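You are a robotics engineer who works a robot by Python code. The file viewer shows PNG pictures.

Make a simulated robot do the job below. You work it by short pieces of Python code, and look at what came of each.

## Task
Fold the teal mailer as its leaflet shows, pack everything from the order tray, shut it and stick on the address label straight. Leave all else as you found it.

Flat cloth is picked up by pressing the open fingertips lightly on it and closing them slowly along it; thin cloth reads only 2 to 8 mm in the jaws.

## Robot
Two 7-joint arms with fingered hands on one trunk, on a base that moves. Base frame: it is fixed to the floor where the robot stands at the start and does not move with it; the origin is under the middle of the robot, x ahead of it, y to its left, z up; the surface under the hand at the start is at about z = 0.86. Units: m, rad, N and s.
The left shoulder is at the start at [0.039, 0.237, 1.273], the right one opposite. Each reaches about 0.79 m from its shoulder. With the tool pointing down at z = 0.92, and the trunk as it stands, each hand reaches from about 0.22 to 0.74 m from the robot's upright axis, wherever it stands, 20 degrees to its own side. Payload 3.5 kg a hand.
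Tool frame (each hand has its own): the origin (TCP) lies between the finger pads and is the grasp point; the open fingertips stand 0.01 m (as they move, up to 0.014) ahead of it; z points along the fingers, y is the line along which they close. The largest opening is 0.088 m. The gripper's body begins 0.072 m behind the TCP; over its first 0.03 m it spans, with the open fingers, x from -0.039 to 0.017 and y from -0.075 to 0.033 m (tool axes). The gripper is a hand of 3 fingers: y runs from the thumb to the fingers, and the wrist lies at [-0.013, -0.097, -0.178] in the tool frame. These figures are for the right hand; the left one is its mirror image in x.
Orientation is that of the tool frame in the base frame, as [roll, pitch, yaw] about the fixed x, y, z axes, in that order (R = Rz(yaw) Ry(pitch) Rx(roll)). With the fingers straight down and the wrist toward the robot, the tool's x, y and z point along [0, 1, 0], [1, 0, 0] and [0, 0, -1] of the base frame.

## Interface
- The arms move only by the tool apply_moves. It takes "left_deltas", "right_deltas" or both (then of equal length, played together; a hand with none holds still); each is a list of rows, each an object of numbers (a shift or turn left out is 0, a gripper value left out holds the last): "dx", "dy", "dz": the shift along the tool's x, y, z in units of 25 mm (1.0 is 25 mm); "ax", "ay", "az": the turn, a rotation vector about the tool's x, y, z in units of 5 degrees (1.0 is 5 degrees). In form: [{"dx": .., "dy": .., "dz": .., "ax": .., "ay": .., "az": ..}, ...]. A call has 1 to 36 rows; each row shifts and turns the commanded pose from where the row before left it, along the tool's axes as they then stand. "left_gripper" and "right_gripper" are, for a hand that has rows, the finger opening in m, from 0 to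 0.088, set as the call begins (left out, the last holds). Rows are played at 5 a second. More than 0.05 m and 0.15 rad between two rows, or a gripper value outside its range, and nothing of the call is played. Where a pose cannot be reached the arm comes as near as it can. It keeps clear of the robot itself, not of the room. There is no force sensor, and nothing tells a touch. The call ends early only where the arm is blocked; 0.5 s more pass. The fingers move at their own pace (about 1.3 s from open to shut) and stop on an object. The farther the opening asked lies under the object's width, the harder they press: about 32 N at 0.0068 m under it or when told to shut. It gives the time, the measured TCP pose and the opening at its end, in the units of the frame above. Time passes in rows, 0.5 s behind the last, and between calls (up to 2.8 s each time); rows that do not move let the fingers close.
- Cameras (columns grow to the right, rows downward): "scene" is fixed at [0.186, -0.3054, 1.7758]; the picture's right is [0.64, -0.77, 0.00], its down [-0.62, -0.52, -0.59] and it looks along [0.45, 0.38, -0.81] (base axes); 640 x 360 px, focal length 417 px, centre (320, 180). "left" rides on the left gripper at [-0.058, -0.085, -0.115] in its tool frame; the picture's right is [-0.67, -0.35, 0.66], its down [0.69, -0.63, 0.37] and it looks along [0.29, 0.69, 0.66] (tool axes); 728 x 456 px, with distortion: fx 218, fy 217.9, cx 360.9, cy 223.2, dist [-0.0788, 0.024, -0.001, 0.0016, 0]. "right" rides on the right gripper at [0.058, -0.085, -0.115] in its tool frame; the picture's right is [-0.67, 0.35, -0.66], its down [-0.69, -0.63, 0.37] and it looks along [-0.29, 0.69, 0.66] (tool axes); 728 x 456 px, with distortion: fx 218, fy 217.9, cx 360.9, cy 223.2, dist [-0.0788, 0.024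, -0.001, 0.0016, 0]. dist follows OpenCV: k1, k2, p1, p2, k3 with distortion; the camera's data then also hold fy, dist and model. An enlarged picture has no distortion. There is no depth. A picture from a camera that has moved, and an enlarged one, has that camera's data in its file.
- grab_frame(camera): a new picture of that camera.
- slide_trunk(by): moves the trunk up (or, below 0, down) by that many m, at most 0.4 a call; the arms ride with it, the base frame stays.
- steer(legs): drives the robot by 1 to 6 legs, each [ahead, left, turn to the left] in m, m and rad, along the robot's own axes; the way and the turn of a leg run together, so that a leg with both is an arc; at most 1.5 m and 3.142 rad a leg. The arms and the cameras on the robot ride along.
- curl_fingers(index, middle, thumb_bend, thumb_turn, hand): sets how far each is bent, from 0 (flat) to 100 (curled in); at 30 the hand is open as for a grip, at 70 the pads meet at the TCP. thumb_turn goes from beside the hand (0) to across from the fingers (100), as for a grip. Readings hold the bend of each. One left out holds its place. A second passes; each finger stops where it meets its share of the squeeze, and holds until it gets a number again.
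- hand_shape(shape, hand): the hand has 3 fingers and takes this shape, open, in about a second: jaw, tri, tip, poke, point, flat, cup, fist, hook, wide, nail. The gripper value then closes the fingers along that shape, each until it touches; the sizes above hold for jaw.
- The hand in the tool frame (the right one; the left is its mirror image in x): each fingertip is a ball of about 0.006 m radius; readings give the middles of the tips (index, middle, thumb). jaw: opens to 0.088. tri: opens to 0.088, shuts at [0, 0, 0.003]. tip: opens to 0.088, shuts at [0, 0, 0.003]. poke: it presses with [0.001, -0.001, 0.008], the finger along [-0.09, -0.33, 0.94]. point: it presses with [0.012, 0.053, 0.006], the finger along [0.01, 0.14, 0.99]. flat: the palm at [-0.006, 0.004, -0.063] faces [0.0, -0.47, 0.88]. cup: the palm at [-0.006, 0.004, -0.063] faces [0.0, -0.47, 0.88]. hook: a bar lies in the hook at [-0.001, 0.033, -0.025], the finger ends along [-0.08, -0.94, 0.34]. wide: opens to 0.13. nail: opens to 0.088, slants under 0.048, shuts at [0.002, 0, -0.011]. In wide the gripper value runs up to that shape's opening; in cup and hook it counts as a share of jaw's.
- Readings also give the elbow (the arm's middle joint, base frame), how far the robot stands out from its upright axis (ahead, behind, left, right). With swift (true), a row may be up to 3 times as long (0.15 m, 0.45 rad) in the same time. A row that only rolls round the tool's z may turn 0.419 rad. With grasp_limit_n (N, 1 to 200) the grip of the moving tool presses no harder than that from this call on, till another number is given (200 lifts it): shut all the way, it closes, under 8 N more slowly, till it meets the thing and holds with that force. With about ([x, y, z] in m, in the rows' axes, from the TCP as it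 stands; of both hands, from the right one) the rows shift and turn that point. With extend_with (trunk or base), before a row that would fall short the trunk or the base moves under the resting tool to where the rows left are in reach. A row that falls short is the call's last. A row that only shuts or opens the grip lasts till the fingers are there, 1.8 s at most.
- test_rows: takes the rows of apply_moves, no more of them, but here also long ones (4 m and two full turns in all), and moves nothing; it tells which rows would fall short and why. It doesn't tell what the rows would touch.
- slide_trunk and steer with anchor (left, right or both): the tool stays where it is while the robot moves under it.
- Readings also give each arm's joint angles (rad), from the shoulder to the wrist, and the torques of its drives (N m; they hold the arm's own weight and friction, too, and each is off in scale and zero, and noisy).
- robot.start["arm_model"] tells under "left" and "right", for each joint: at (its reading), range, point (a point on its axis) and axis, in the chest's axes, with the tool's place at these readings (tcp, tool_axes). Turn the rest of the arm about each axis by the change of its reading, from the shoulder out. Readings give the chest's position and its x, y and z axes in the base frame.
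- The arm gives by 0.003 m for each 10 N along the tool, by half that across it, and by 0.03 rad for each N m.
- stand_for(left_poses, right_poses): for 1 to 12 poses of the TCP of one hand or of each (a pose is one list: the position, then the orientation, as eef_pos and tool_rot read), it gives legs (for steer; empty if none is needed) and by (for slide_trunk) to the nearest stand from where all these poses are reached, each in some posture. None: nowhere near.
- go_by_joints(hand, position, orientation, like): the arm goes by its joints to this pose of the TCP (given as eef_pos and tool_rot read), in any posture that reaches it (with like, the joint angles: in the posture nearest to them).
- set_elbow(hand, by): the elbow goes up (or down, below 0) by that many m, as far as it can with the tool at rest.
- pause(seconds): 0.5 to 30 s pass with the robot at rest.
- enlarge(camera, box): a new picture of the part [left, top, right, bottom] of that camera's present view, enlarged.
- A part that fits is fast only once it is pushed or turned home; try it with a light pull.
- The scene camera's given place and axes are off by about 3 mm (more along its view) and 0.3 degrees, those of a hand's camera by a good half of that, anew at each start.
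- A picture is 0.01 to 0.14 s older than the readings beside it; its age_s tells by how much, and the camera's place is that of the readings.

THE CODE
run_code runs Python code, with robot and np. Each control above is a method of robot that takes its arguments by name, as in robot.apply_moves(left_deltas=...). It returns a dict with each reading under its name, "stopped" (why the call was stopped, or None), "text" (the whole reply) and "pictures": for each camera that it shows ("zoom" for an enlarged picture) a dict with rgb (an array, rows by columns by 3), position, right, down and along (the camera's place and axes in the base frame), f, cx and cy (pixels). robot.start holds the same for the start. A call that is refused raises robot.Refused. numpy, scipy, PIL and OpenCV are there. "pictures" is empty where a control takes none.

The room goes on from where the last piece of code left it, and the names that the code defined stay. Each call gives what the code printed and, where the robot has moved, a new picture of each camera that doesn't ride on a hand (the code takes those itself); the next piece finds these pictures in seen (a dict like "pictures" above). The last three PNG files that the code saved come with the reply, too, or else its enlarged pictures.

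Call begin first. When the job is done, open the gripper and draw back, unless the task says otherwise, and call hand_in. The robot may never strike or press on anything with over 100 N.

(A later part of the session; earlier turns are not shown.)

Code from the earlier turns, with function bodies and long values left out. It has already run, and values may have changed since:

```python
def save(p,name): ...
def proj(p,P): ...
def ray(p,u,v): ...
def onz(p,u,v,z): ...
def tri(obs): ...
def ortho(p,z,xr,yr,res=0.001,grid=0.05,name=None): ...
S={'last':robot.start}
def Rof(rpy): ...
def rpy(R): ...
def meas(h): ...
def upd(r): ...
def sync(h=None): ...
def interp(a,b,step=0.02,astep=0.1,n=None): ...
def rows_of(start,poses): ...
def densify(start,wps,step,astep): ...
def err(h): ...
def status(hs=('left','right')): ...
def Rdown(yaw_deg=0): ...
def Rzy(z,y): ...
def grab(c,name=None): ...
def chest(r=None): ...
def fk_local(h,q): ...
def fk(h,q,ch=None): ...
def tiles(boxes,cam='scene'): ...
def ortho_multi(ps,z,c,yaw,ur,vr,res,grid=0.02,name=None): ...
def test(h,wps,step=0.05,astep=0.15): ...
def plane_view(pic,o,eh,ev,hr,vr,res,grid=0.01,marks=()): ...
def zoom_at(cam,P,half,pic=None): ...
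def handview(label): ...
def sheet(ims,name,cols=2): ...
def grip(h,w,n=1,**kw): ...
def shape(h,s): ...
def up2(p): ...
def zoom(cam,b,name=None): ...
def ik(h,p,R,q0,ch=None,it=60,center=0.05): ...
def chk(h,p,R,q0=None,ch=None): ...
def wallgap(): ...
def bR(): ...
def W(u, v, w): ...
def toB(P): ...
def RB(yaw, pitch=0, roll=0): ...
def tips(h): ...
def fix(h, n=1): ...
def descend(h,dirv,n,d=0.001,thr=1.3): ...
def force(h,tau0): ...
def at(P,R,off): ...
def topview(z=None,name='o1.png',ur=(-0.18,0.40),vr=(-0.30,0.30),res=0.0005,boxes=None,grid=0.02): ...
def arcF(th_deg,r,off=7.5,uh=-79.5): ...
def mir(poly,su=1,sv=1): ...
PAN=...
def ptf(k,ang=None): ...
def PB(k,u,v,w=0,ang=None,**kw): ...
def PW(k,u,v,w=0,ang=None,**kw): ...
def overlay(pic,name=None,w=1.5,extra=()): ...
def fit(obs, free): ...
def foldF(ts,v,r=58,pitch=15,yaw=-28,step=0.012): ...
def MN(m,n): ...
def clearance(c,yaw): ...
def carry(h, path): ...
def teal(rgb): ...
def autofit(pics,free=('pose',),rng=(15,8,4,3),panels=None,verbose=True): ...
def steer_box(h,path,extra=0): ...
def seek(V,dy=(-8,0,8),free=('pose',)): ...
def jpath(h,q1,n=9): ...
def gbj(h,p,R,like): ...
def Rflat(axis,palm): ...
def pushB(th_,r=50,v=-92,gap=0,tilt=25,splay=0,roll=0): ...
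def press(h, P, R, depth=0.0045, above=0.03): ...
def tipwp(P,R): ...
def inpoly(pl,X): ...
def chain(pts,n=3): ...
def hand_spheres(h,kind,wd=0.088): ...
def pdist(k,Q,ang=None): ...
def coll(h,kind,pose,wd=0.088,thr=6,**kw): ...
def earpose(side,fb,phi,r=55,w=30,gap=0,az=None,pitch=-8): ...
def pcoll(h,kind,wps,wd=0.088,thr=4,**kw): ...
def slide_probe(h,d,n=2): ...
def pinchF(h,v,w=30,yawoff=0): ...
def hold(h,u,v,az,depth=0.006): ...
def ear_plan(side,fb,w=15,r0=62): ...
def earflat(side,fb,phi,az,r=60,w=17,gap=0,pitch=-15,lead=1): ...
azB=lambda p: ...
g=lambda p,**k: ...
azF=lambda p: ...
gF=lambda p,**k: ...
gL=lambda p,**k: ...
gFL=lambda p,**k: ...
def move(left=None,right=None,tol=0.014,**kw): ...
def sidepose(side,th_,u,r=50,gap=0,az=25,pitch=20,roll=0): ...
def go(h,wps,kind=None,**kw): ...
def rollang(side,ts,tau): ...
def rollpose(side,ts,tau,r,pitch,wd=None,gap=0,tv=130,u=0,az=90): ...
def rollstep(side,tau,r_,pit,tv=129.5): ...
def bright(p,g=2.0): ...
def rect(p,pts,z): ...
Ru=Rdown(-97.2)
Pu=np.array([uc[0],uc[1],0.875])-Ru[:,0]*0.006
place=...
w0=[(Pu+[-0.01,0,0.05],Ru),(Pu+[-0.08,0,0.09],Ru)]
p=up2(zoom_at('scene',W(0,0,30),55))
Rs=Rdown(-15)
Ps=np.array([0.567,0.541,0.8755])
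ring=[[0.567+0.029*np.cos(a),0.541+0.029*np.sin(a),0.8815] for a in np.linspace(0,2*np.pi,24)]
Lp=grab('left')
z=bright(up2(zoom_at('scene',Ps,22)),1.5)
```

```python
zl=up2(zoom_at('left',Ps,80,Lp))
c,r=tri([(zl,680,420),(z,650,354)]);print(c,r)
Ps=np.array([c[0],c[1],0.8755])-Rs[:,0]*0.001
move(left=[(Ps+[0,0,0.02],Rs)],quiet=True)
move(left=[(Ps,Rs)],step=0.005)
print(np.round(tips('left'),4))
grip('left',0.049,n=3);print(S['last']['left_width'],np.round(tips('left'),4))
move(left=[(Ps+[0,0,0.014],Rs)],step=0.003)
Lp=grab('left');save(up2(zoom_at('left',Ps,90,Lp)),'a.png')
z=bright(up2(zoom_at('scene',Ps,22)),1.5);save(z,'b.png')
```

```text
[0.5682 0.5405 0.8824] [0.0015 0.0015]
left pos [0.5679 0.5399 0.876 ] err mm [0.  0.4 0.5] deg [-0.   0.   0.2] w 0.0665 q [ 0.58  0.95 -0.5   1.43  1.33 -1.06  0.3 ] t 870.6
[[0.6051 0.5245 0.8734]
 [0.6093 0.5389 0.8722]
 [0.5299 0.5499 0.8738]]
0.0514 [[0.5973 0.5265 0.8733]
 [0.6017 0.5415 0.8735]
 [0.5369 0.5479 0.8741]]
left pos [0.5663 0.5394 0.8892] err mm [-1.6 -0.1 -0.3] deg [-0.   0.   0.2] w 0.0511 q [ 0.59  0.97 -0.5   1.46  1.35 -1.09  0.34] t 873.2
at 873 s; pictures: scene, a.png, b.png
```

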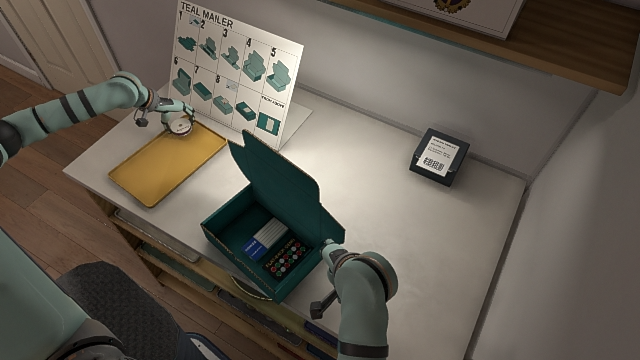

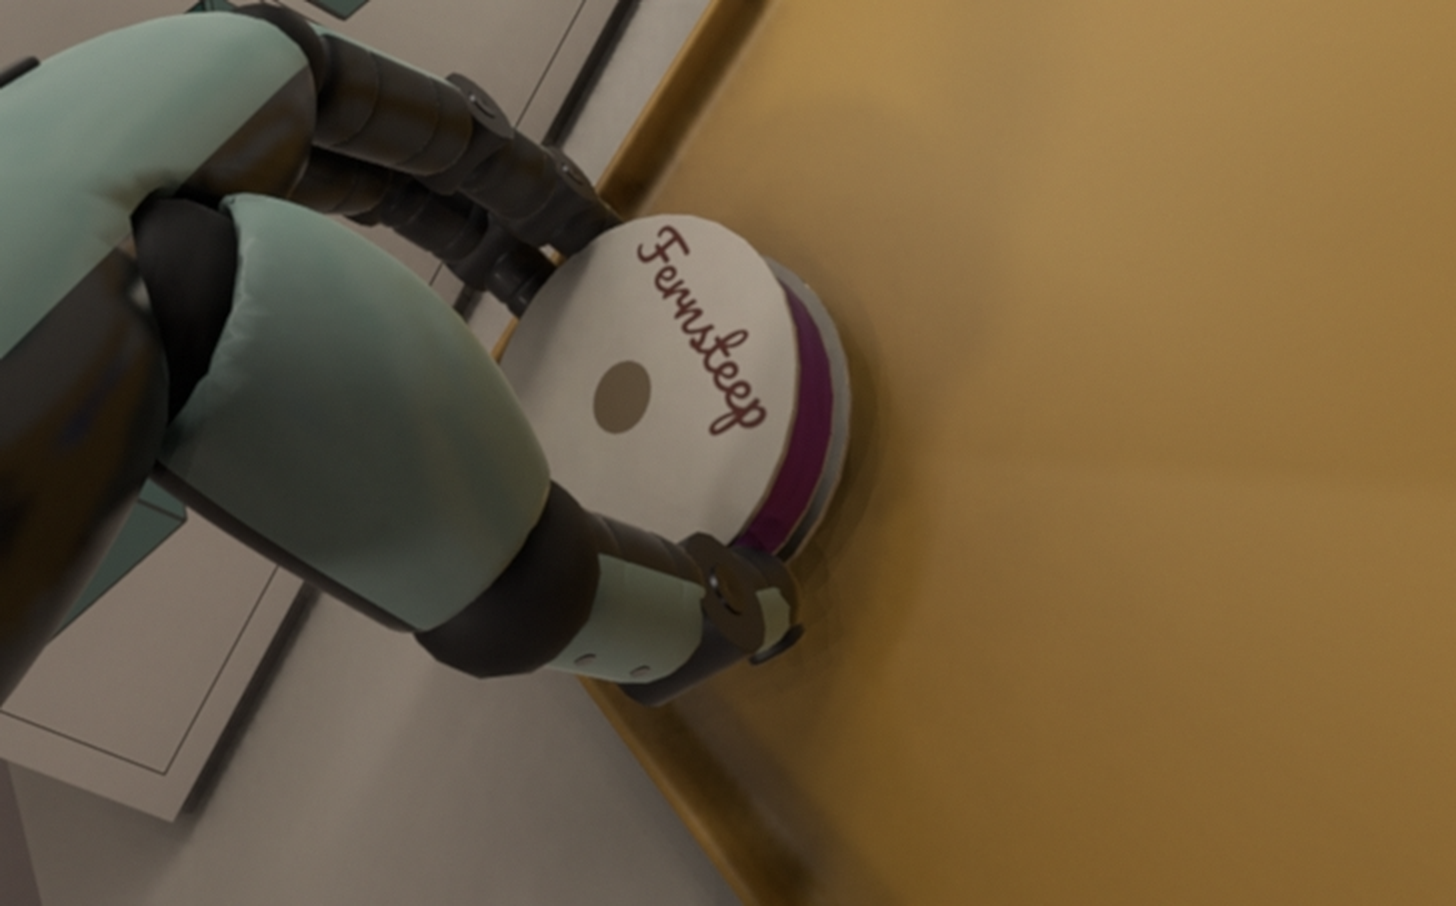

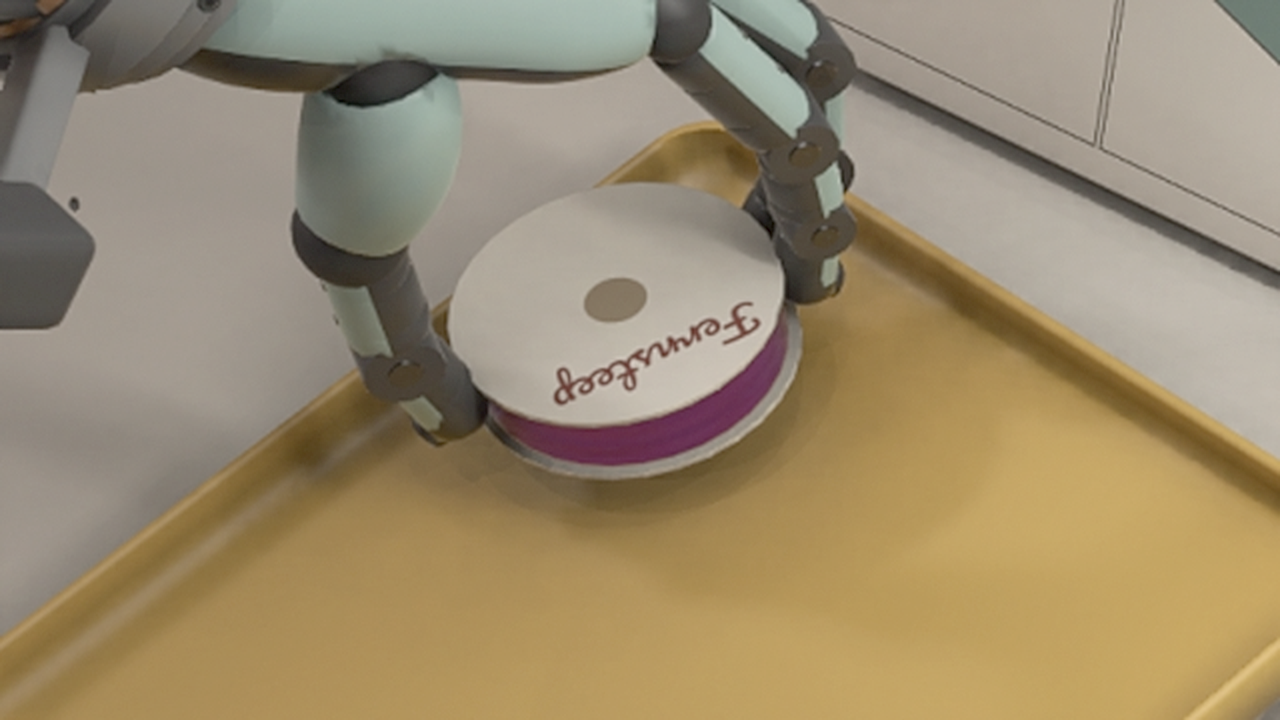

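```python
Rp_=RB(-22)
place=[(W(-20,250,112),RB(-25)),(W(-10,120,108),RB(-28)),(W(0,68,95),Rp_),(W(8,68,50),Rp_),(W(8,68,24),Rp_)]
w0=[(Ps+[-0.01,0,0.05],Rs),(Ps+[-0.06,-0.04,0.09],Rs)]
t=test('left',w0+place+[(W(8,67,11),Rp_)]);print(t)
pcoll('left','jaw',w0+place,wd=0.06)
for q in place: print(coll('left','jaw',q,0.066,thr=15))
if 'every row' in t:
    move(left=w0,step=0.01,quiet=True)
    move(left=place[:2],step=0.012,astep=0.06)
    assert S['last']['left_width']>0.0498
    move(left=place[2:],step=0.008);fix('left')
    p=up2(zoom_at('scene',W(0,0,30),55));overlay(bright(p,1.5),'a.png')
    save(bright(up2(grab('left')),1.5),'c.png')
```

```text
every row is in reach
left fingertips at the last pose, as now bent (base frame): [[0.496, 0.145, 0.869], [0.502, 0.158, 0.869], [0.438, 0.175, 0.87]]
[]
[]
[]
[]
['index-base:14', 'middle-base:14']
left pos [0.4533 0.217  0.9675] err mm [ 2.1  2.3 -3. ] deg [-0.3 -0.2  0. ] w 0.0507 q [ 0.86  0.61 -0.86  2.09  1.16 -1.74  1.29] t 882.2
left pos [0.4688 0.1648 0.8842] err mm [ 0.8  2.4 -2.3] deg [ 0.1 -0.2  0. ] w 0.0508 q [ 0.83  0.4  -1.02  1.82  0.85 -1.6   1.35] t 886.0
at 887 s; pictures: scene, a.png, c.png
```

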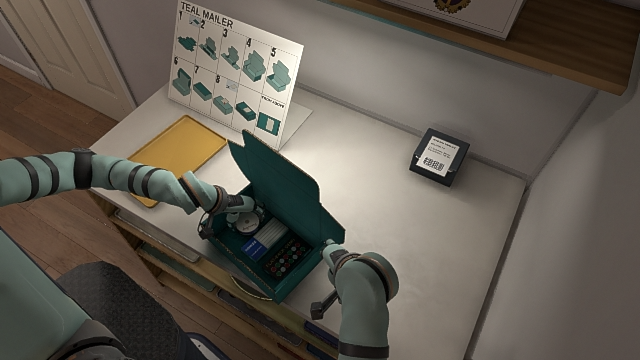

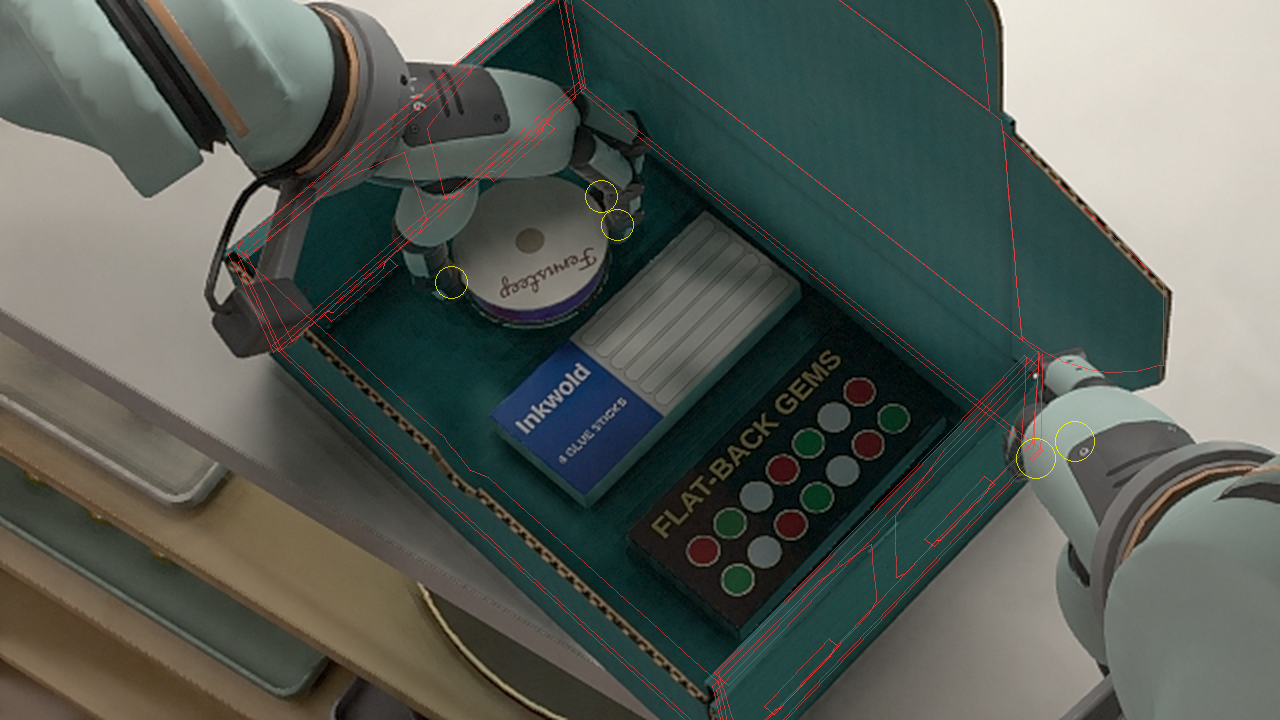

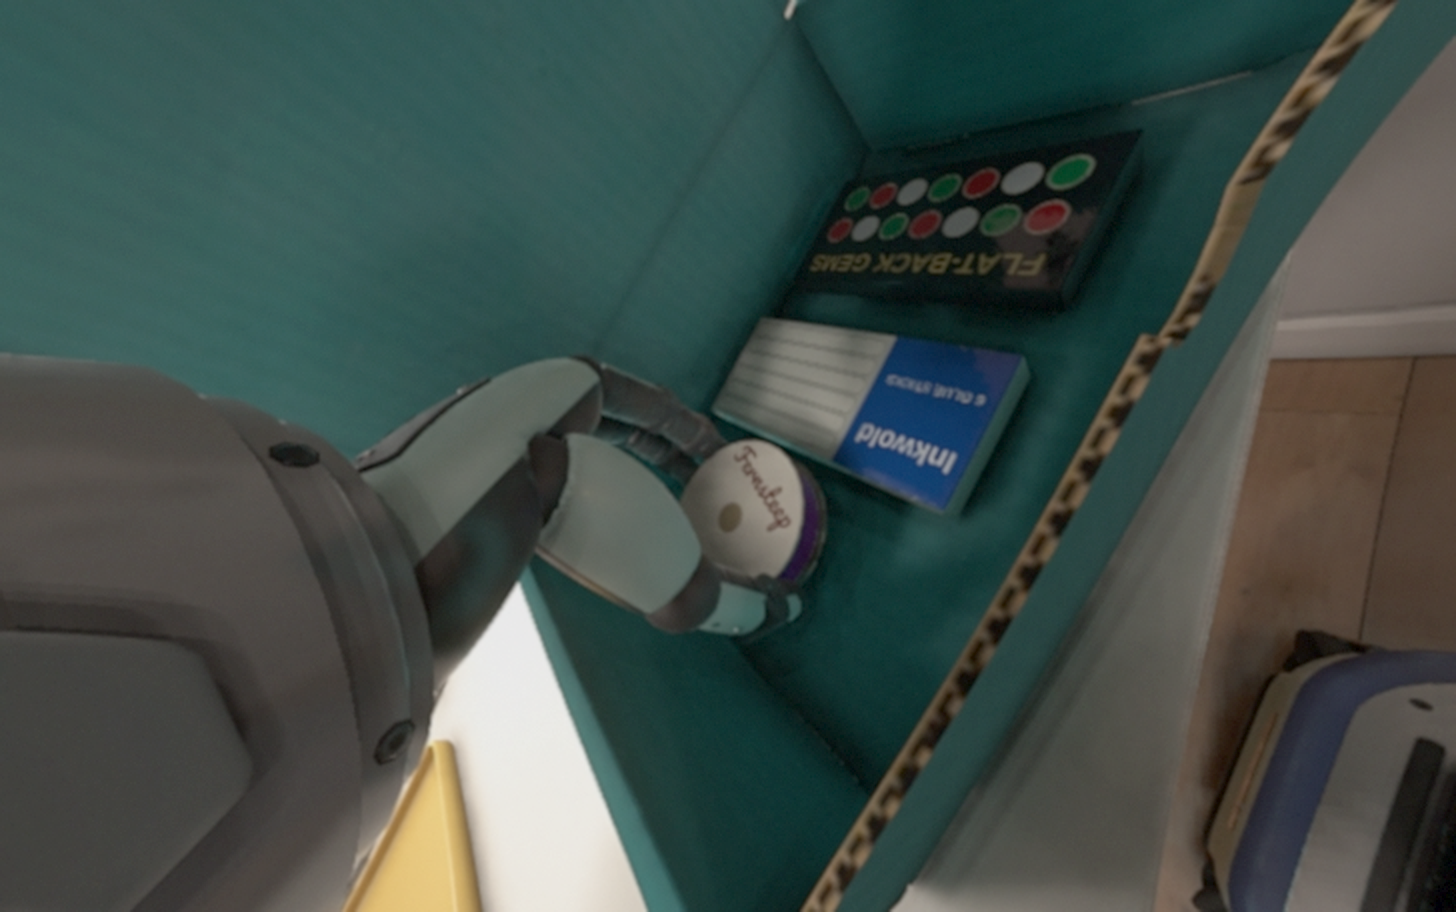

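```python
move(left=[(W(9,66,12),Rp_)],step=0.004)
grip('left',0.066,n=2)
move(left=[(W(6,67,45),Rp_)],step=0.008,quiet=True)
move(left=[(W(0,68,105),Rp_),(W(-40,230,170),RB(-55))],quiet=True)
move(right=[(W(-50,-230,160),RB(60))],quiet=True)
ZB=up2(zoom_at('scene',W(0,0,30),58));save(bright(ZB,1.7),'a.png')
p=up2(zoom_at('scene',W(0,0,60),110))
Lp=up2(grab('left'));Rp=up2(grab('right'))
autofit([p,Rp,Lp],free=('pose','lid','F','B'),panels=['F','B','lid','tuck','dR','dL','SR','SL','base'])
overlay(bright(p,1.5),'b.png');overlay(bright(Lp,1.5),'c.png')
print({k:PAN[k] for k in('lid','tuck','dL','dR','F','B','IL','spL')})
```

```text
left pos [0.4694 0.1592 0.8751] err mm [ 0.4 -1.1  0.6] deg [ 0.1 -0.2  0.2] w 0.0507 q [ 0.82  0.39 -1.03  1.79  0.82 -1.57  1.34] t 887.9
autofit [0.457  0.0937] -2.3 {'lid': 4.0, 'F': 89.7, 'B': 89.2} n 575 med 1.38
{'lid': ('B', ((150.5, 0), (0, -1)), [(150.5, -112), (304, -112), (304, 112), (150.5, 112)]), 'tuck': ('lid', ((304, 0), (0, -1)), [(304, -107), (350, -107), (363, -101), (370.5, -87), (370.5, 87), (363, 101), (350, 107), (304, 107)]), 'dL': ('lid', ((0, 112), (1, 0)), [(153.5, 112), (155, 122), (160, 131), (169, 142), (180, 152), (198, 164), (218, 175), (275, 175), (297, 112)]), 'dR': ('lid', ((0, -112), (-1, 0)), [(153.5, -112), (155, -122), (160, -131), (169, -142), (180, -152), (198, -164), (218, -175), (275, -175), (297, -112)]), 'F': ('base', ((-79, 0), (0, 1)), [(-79, -120), (-151, -120), (-151, -11), (-141, 0), (-151, 11), (-151, 120), (-79, 120)]), 'B': ('base', ((79, 0), (0, -1)), [(79, -120), (150.5, -120), (150.5, 120), (79, 120)]), 'IL': ('spL', ((0, 202.5), (1, 0)), [(-75.5, 202.5), (75.5, 202.5), (73, 273), (56, 273), (54, 276), (29, 276), (27, 273), (-27, 273), (-29, 276), (-54, 276), (-56, 273), (-73, 273)]), 'spL':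 ('SL', ((0, 196), (1, 0)), [(-76, 196), (76, 196), (76, 202.5), (-76, 202.5)])}
at 895 s; pictures: scene, a.png, b.png, c.png
```

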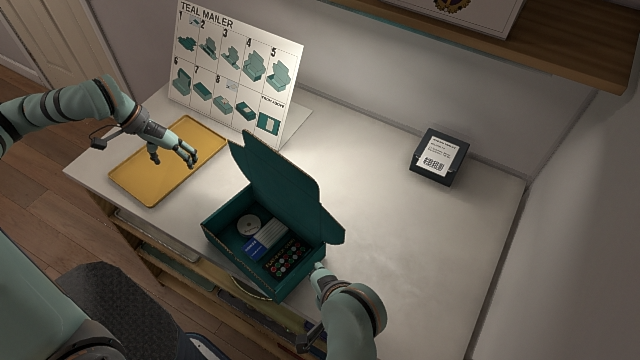

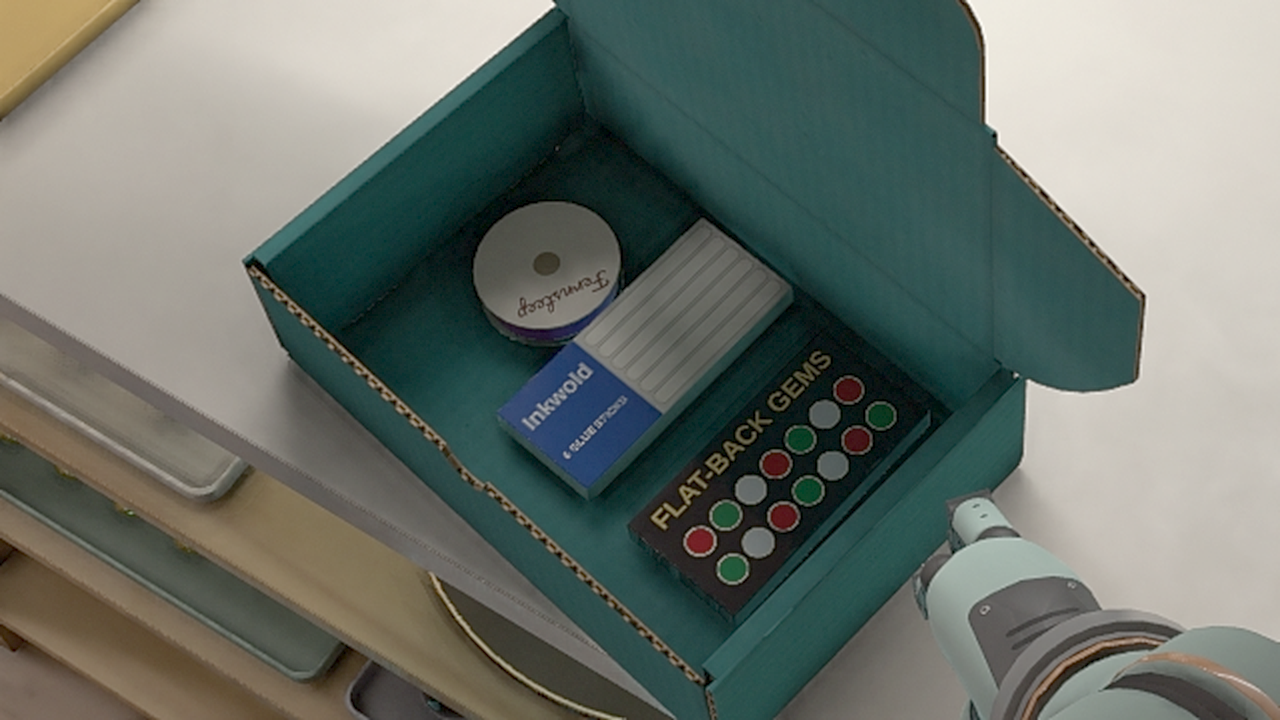

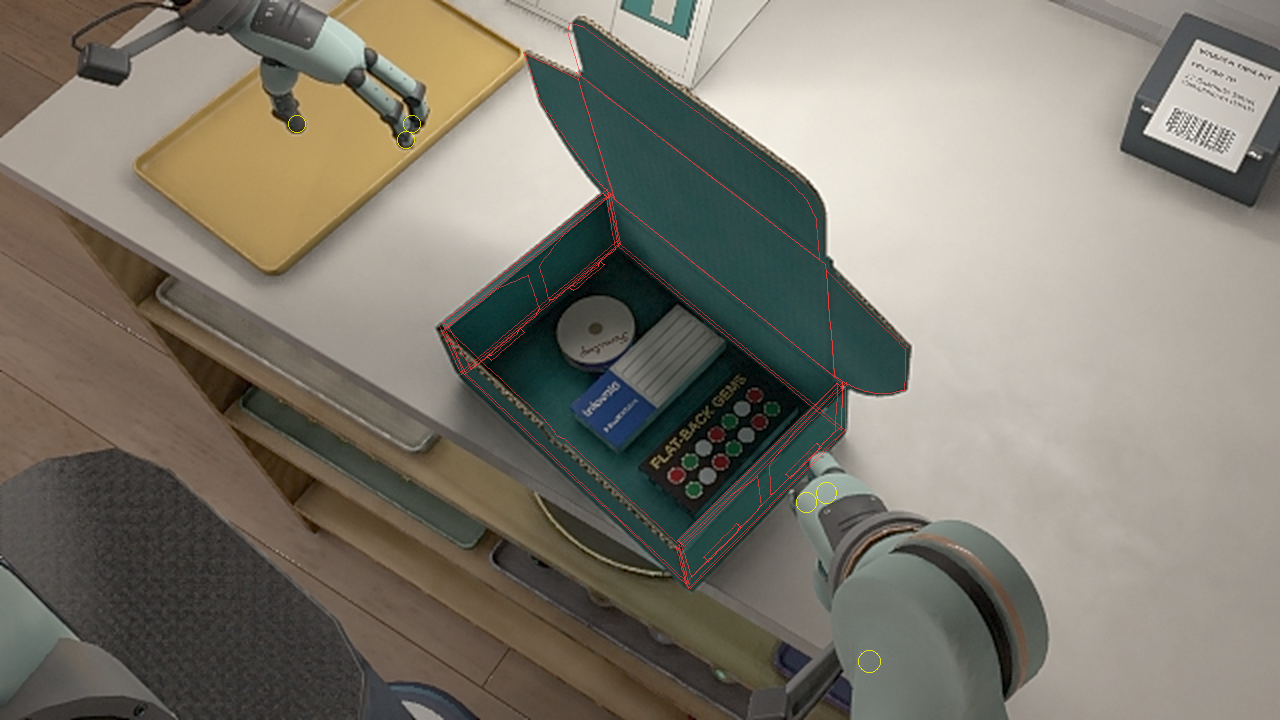

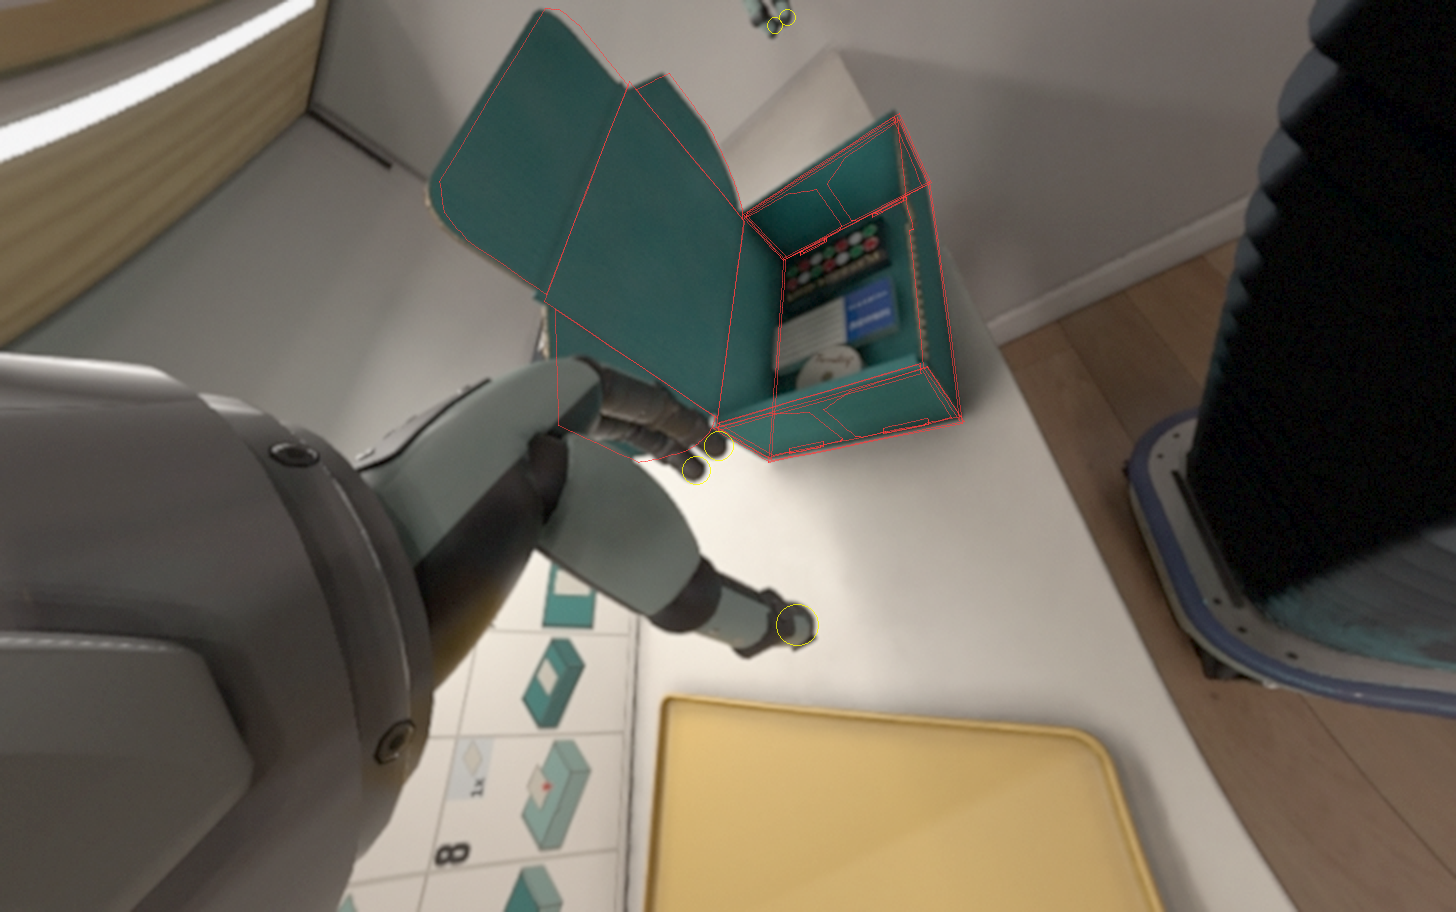

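```python
for nm,pts,z in(('gem',[(732,607),(928,409),(818,326),(628,528)],0.876),('glue',[(587,487),(793,290),(704,218),(498,413)],0.876)):
    print(nm,np.round(toB(np.array([onz(ZB,*q,z) for q in pts])),0).tolist())
print('spool',toB(onz(ZB,546,263,0.880)))
Lp=grab('left');Rp=grab('right')
A1=bright(up2(zoom_at('left',PW('lid',290,112,0),110,Lp)),1.8);overlay(A1,'a.png')
A2=bright(up2(zoom_at('scene',PW('lid',290,-112,0),40)),1.8);overlay(A2,'b.png')
A3=bright(up2(zoom_at('scene',PW('lid',160,-118,0),14)),1.8);overlay(A3,'c.png')
```

```text
gem [[-41.0, -89.0, 13.0], [66.0, -87.0, 14.0], [63.0, -31.0, 13.0], [-46.0, -38.0, 13.0]]
glue [[-45.0, -14.0, 13.0], [68.0, -12.0, 13.0], [67.0, 38.0, 13.0], [-47.0, 34.0, 13.0]]
spool [ 9.0448 67.4784 17.5   ]
at 895 s; pictures: a.png, b.png, c.png
```

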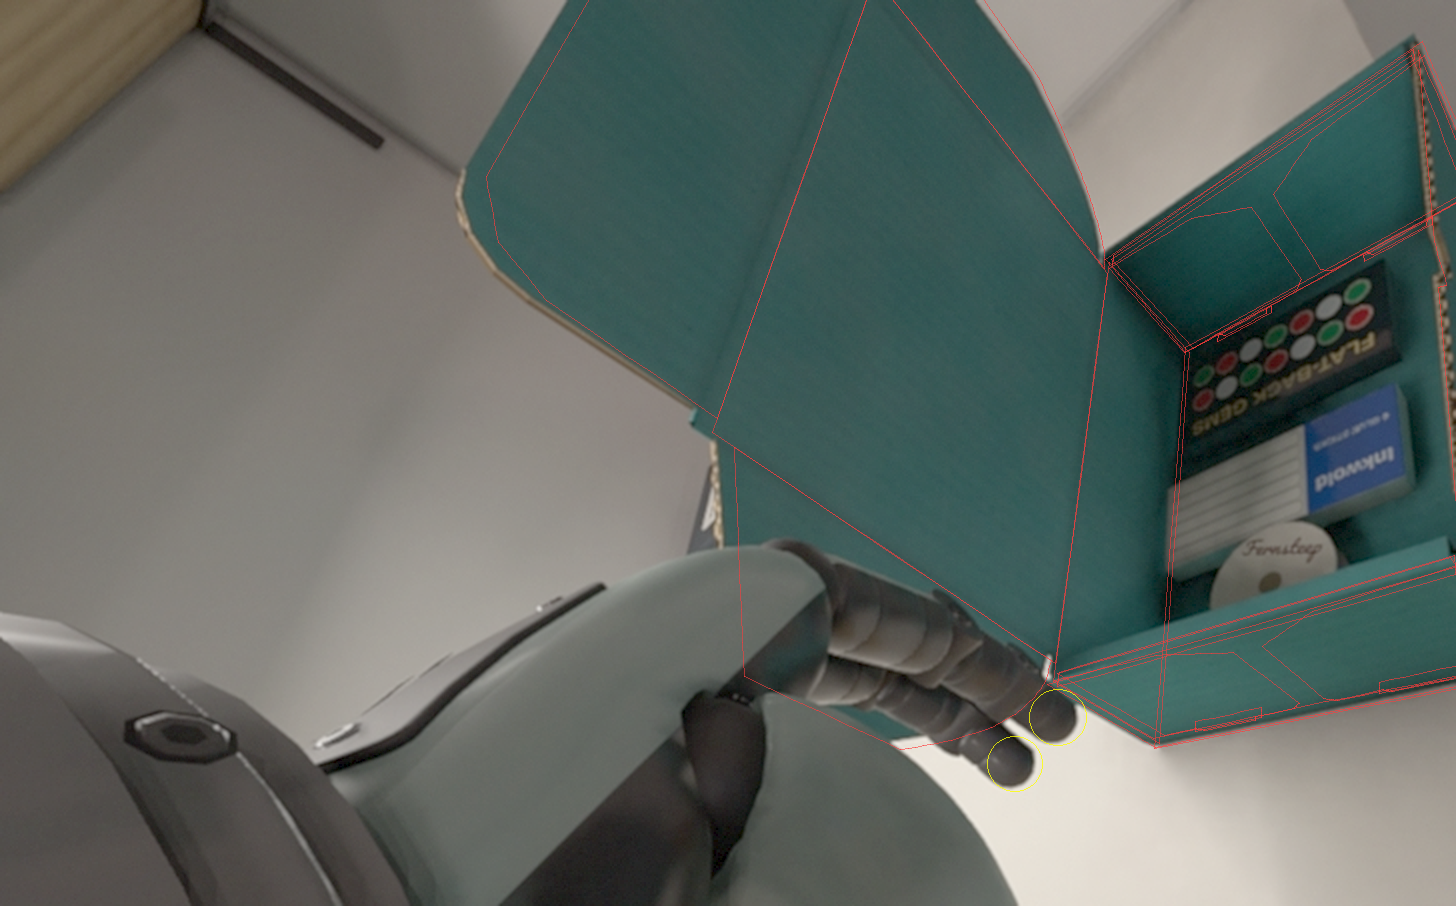

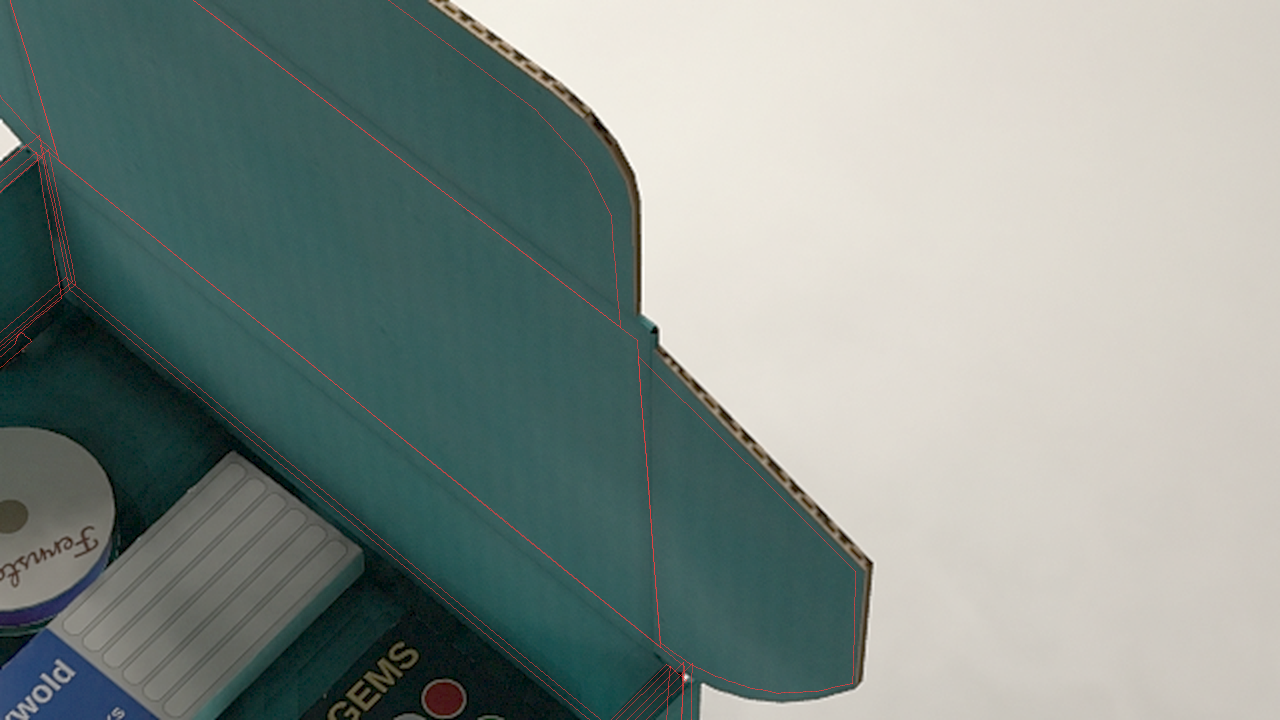

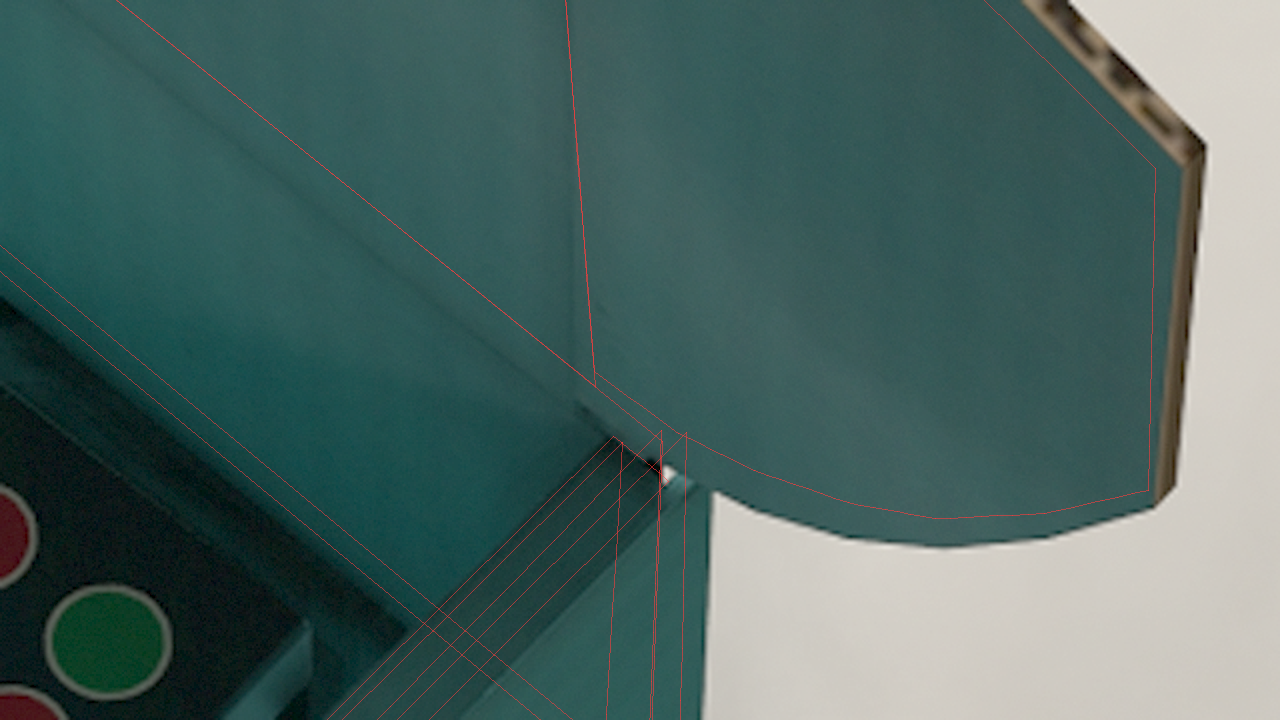

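```python
go('right',[(W(-130,-130,150),RB(35,35))]);fix('right')
Rp=grab('right')
B1=bright(up2(zoom_at('right',PW('lid',270,0,0),150,Rp)),1.8);save(B1,'a.png')
B2=bright(up2(zoom_at('scene',PW('lid',240,0,0),75)),1.8);save(B2,'b.png')
go('left',[(W(-130,170,170),RB(-35,35))]);fix('left')
Lp=grab('left')
B3=bright(up2(zoom_at('left',PW('lid',270,0,0),150,Lp)),1.8);save(B3,'c.png')
```

```text
right hand would fall short: row 1 (row 1: joint 4 at its end (1 is at the shoulder); short by 0.066 m and 0.384 rad; the last pose is in reach with the trunk moved by 0.05 m; with extend_with the robot looks for a place from which the rows are in reach)
right fingertips at the last pose, as now bent (base frame): [[0.35, -0.005, 1.038], [0.359, -0.016, 1.04], [0.285, -0.054, 0.984]]
Traceback (most recent call last):
  File "code144", line 1, in <module>
    go('right',[(W(-130,-130,150),RB(35,35))]);fix('right')
    ~~^^^^^^^^^^^^^^^^^^^^^^^^^^^^^^^^^^^^^^^^
  File "code95", line 4, in go
    if 'every row' not in t: print(t);raise RuntimeError('not in reach')
                                      ^^^^^^^^^^^^^^^^^^^^^^^^^^^^^^^^^^
RuntimeError: not in reach
at 895 s; pictures: scene
```

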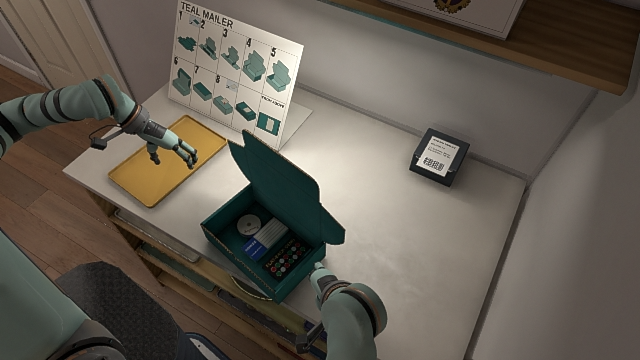

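```python
upd(robot.steer(legs=[[-0.08,-0.01,0]]));sync('left');sync('right');print(S['last']['robot x, y, heading'],wallgap())
go('right',[(W(-100,-170,150),RB(45,25))]);fix('right')
Rp=grab('right')
B1=bright(up2(zoom_at('right',PW('lid',250,0,0),150,Rp)),1.8);save(B1,'a.png')
B2=bright(up2(zoom_at('scene',PW('lid',240,0,0),75)),1.8);save(B2,'b.png')
go('left',[(W(-100,190,150),RB(-45,25))]);fix('left')
Lp=grab('left')
B3=bright(up2(zoom_at('left',PW('lid',250,0,0),150,Lp)),1.8);save(B3,'c.png')
```

```text
[-0.0529, 0.1495, 0.056] 0.05772673917909073
right pos [ 0.3506 -0.0703  1.0131] err mm [0.3 1.9 0.6] deg [0.1 0.4 0.1] w 0.082 q [-0.03  0.74  0.17  2.35  1.51 -1.27  0.13] t 897.9
left pos [0.366  0.2881 1.012 ] err mm [ 1.3  0.6 -0.5] deg [-0.1  0.2  0.1] w 0.0656 q [ 0.35  0.78 -0.33  2.26  1.27 -1.12  0.32] t 900.6
at 901 s; pictures: scene, a.png, b.png, c.png
```

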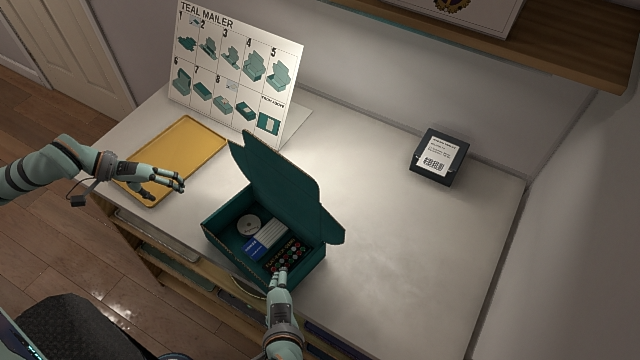

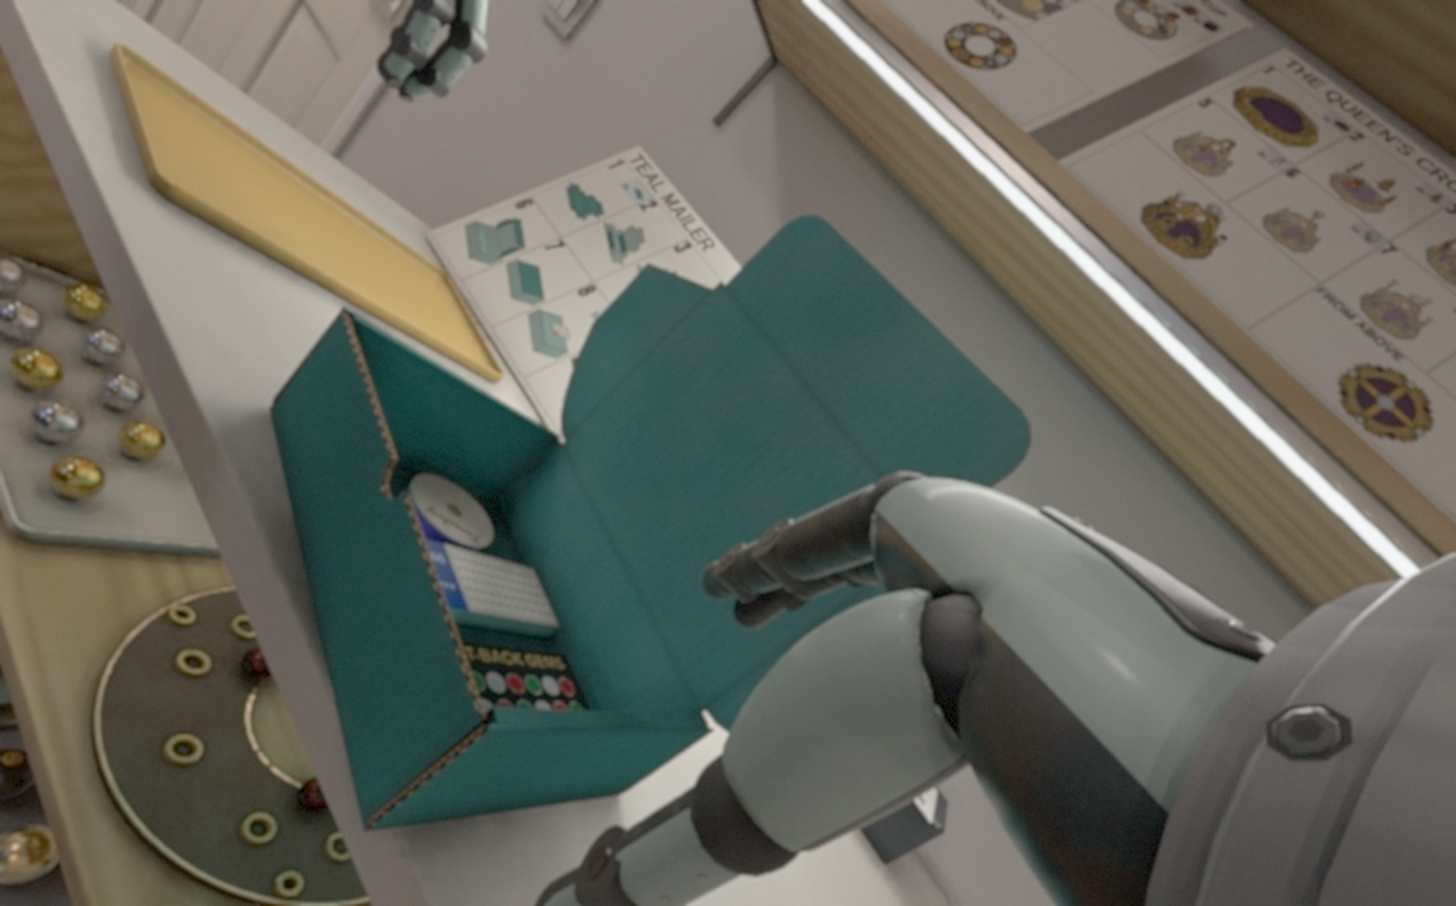

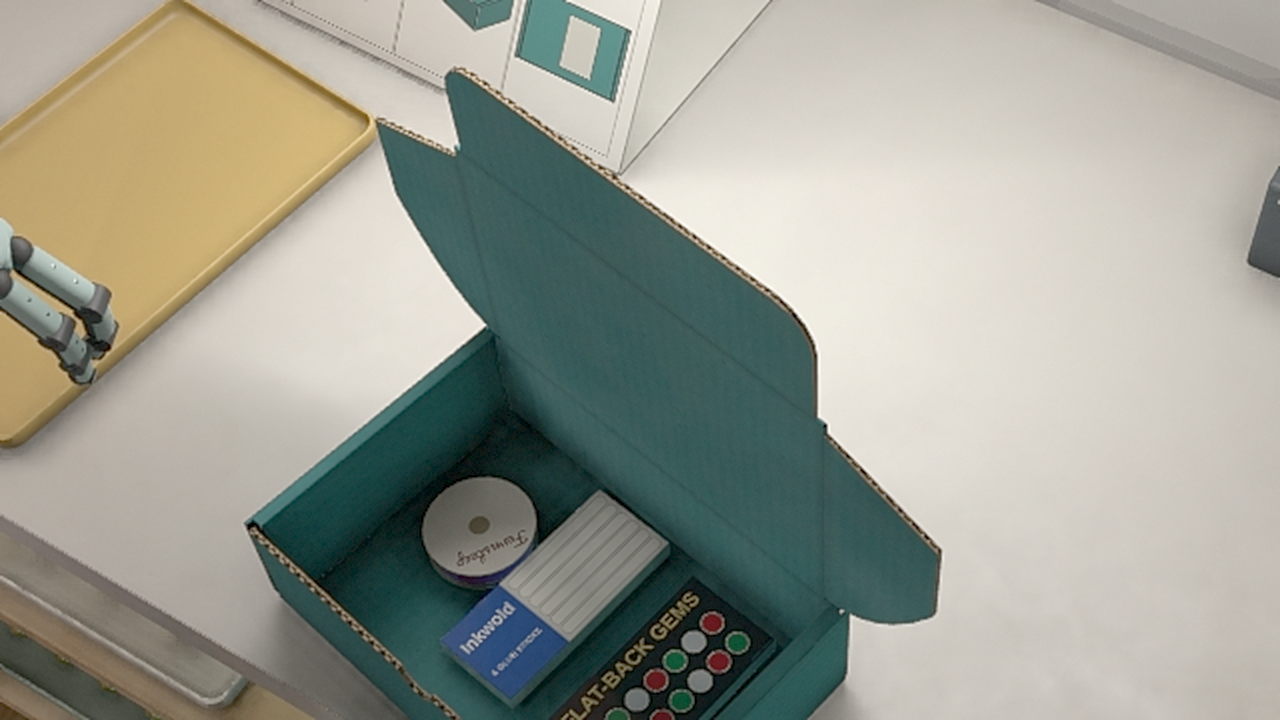

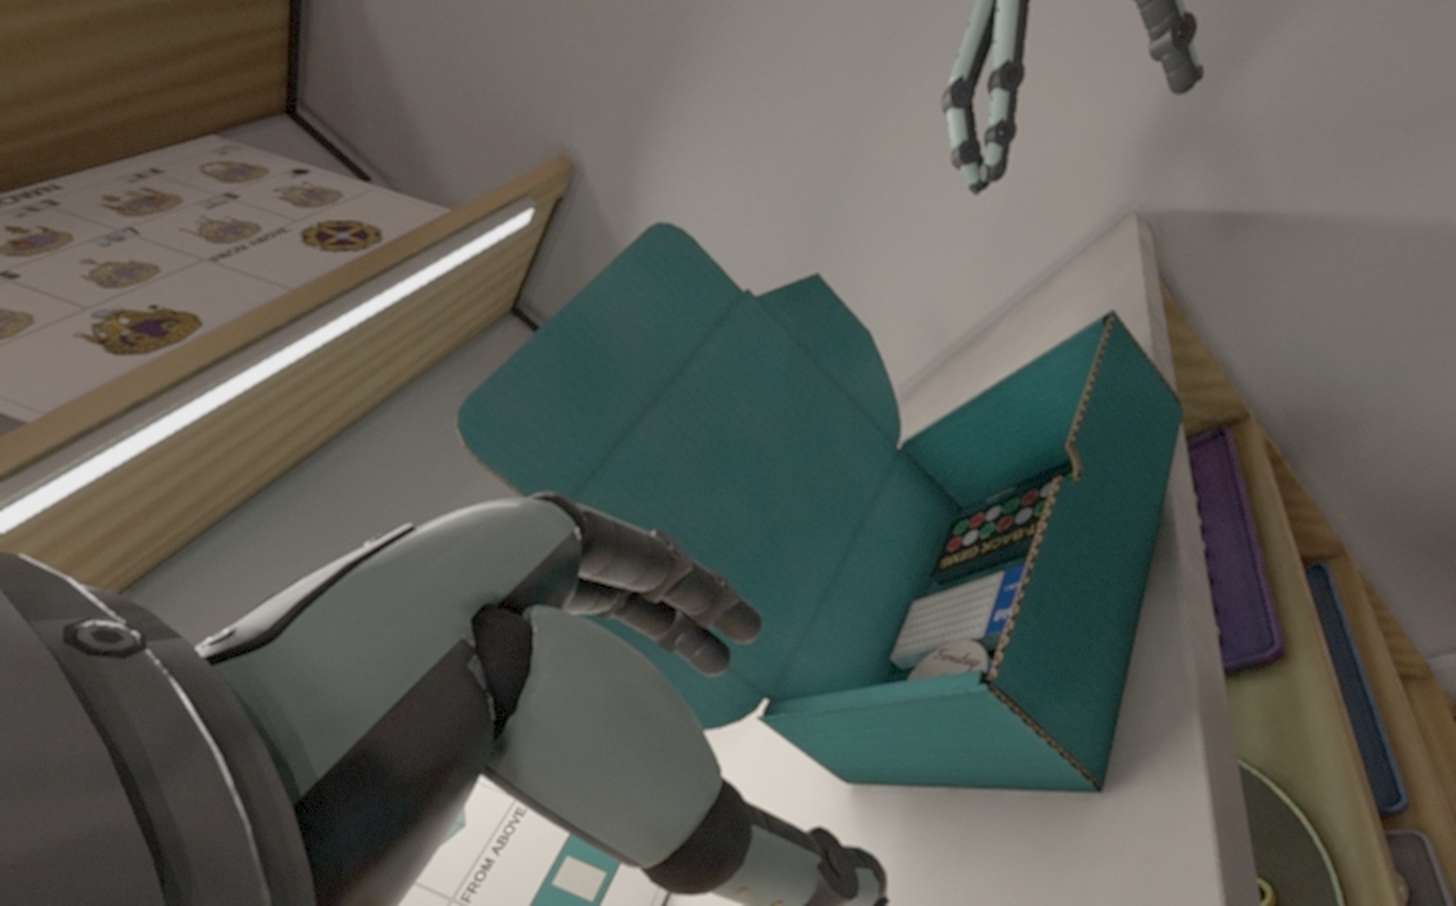

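```python
T={'dL top':[(B1,650,265),(B2,376,120)],'lid TL':[(B1,722,285),(B2,455,149)],'lid TR':[(B3,747,291),(B2,823,424)],'dR top':[(B3,818,275),(B2,937,553)],
'dR low':[(B3,869,331),(B2,934,614)],'dL low':[(B1,596,322),(B2,396,191)],
'F top L':[(B1,346,314),(B3,991,681),(B2,251,528)],'F top R':[(B1,487,715),(B3,1111,316)],
'bot FR':[(B1,369,826),(B3,1182,409)],'bot FL':[(B1,273,410),(B3,1101,791),(B2,276,591)],'notch':[(B1,386,492),(B3,1080,476)],
'hingeL':[(B1,563,446),(B2,497,340),(B3,779,694)],'hingeR':[(B1,692,692),(B2,822,598),(B3,897,451)],
'side top BL':[(B3,761,718),(B2,485,328)],'side top BR':[(B1,710,731),(B2,848,618)]}
for k,o in T.items():
    P,r=tri(o);print(k,np.round(toB(P),1),np.round(r*1000,1))
# tuck top edge: intersect with lid plane
for pic,q in((B1,(824,220)),(B1,(1020,410)),(B3,(654,228)),(B3,(465,405)),(B2,(600,175))):
    o=toB(pic['position']);d=toB(pic['position']+ray(pic,*q))-o
    print([np.round(o+d*(u-o[0])/d[0],1).tolist() for u in(64,68)])
```

```text
dL top [ 69.7 169.  202.3] [0.1 0.1]
lid TL [ 69.7 106.3 230.3] [0.5 0.5]
lid TR [  74.8 -111.6  227.1] [1.5 1.5]
dR top [  74.6 -174.8  196.7] [1.7 1.7]
dR low [  75.8 -175.6  142.6] [1.7 1.7]
dL low [ 70.7 170.2 147.7] [0. 0.]
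F top L [-81.6 117.8  74.8] [0.2 1.2 1.4]
F top R [ -76.3 -121.2   73.3] [0. 0.]
bot FR [ -75.3 -124.6   -0.1] [0.4 0.4]
bot FL [-80.7 121.7   2.8] [1.7 1.2 2.2]
notch [-80.2  -2.   63.7] [0.2 0.2]
hingeL [ 71.1 107.8  77.2] [2.  1.9 1.7]
hingeR [  74.5 -106.6   77.1] [4.4 5.7 2.1]
side top BL [ 73.6 122.8  75.9] [1.9 1.9]
side top BR [  73.6 -127.8   76.8] [0.7 0.7]
[[64.0, 78.3, 295.6], [68.0, 82.4, 296.7]]
[[64.0, -91.8, 294.3], [68.0, -90.1, 295.3]]
[[64.0, -78.9, 289.9], [68.0, -83.2, 290.9]]
[[64.0, 90.2, 292.2], [68.0, 88.2, 293.2]]
[[64.0, -1.8, 304.1], [68.0, 3.3, 296.5]]
at 901 s; pictures: none, as the robot has not moved
```

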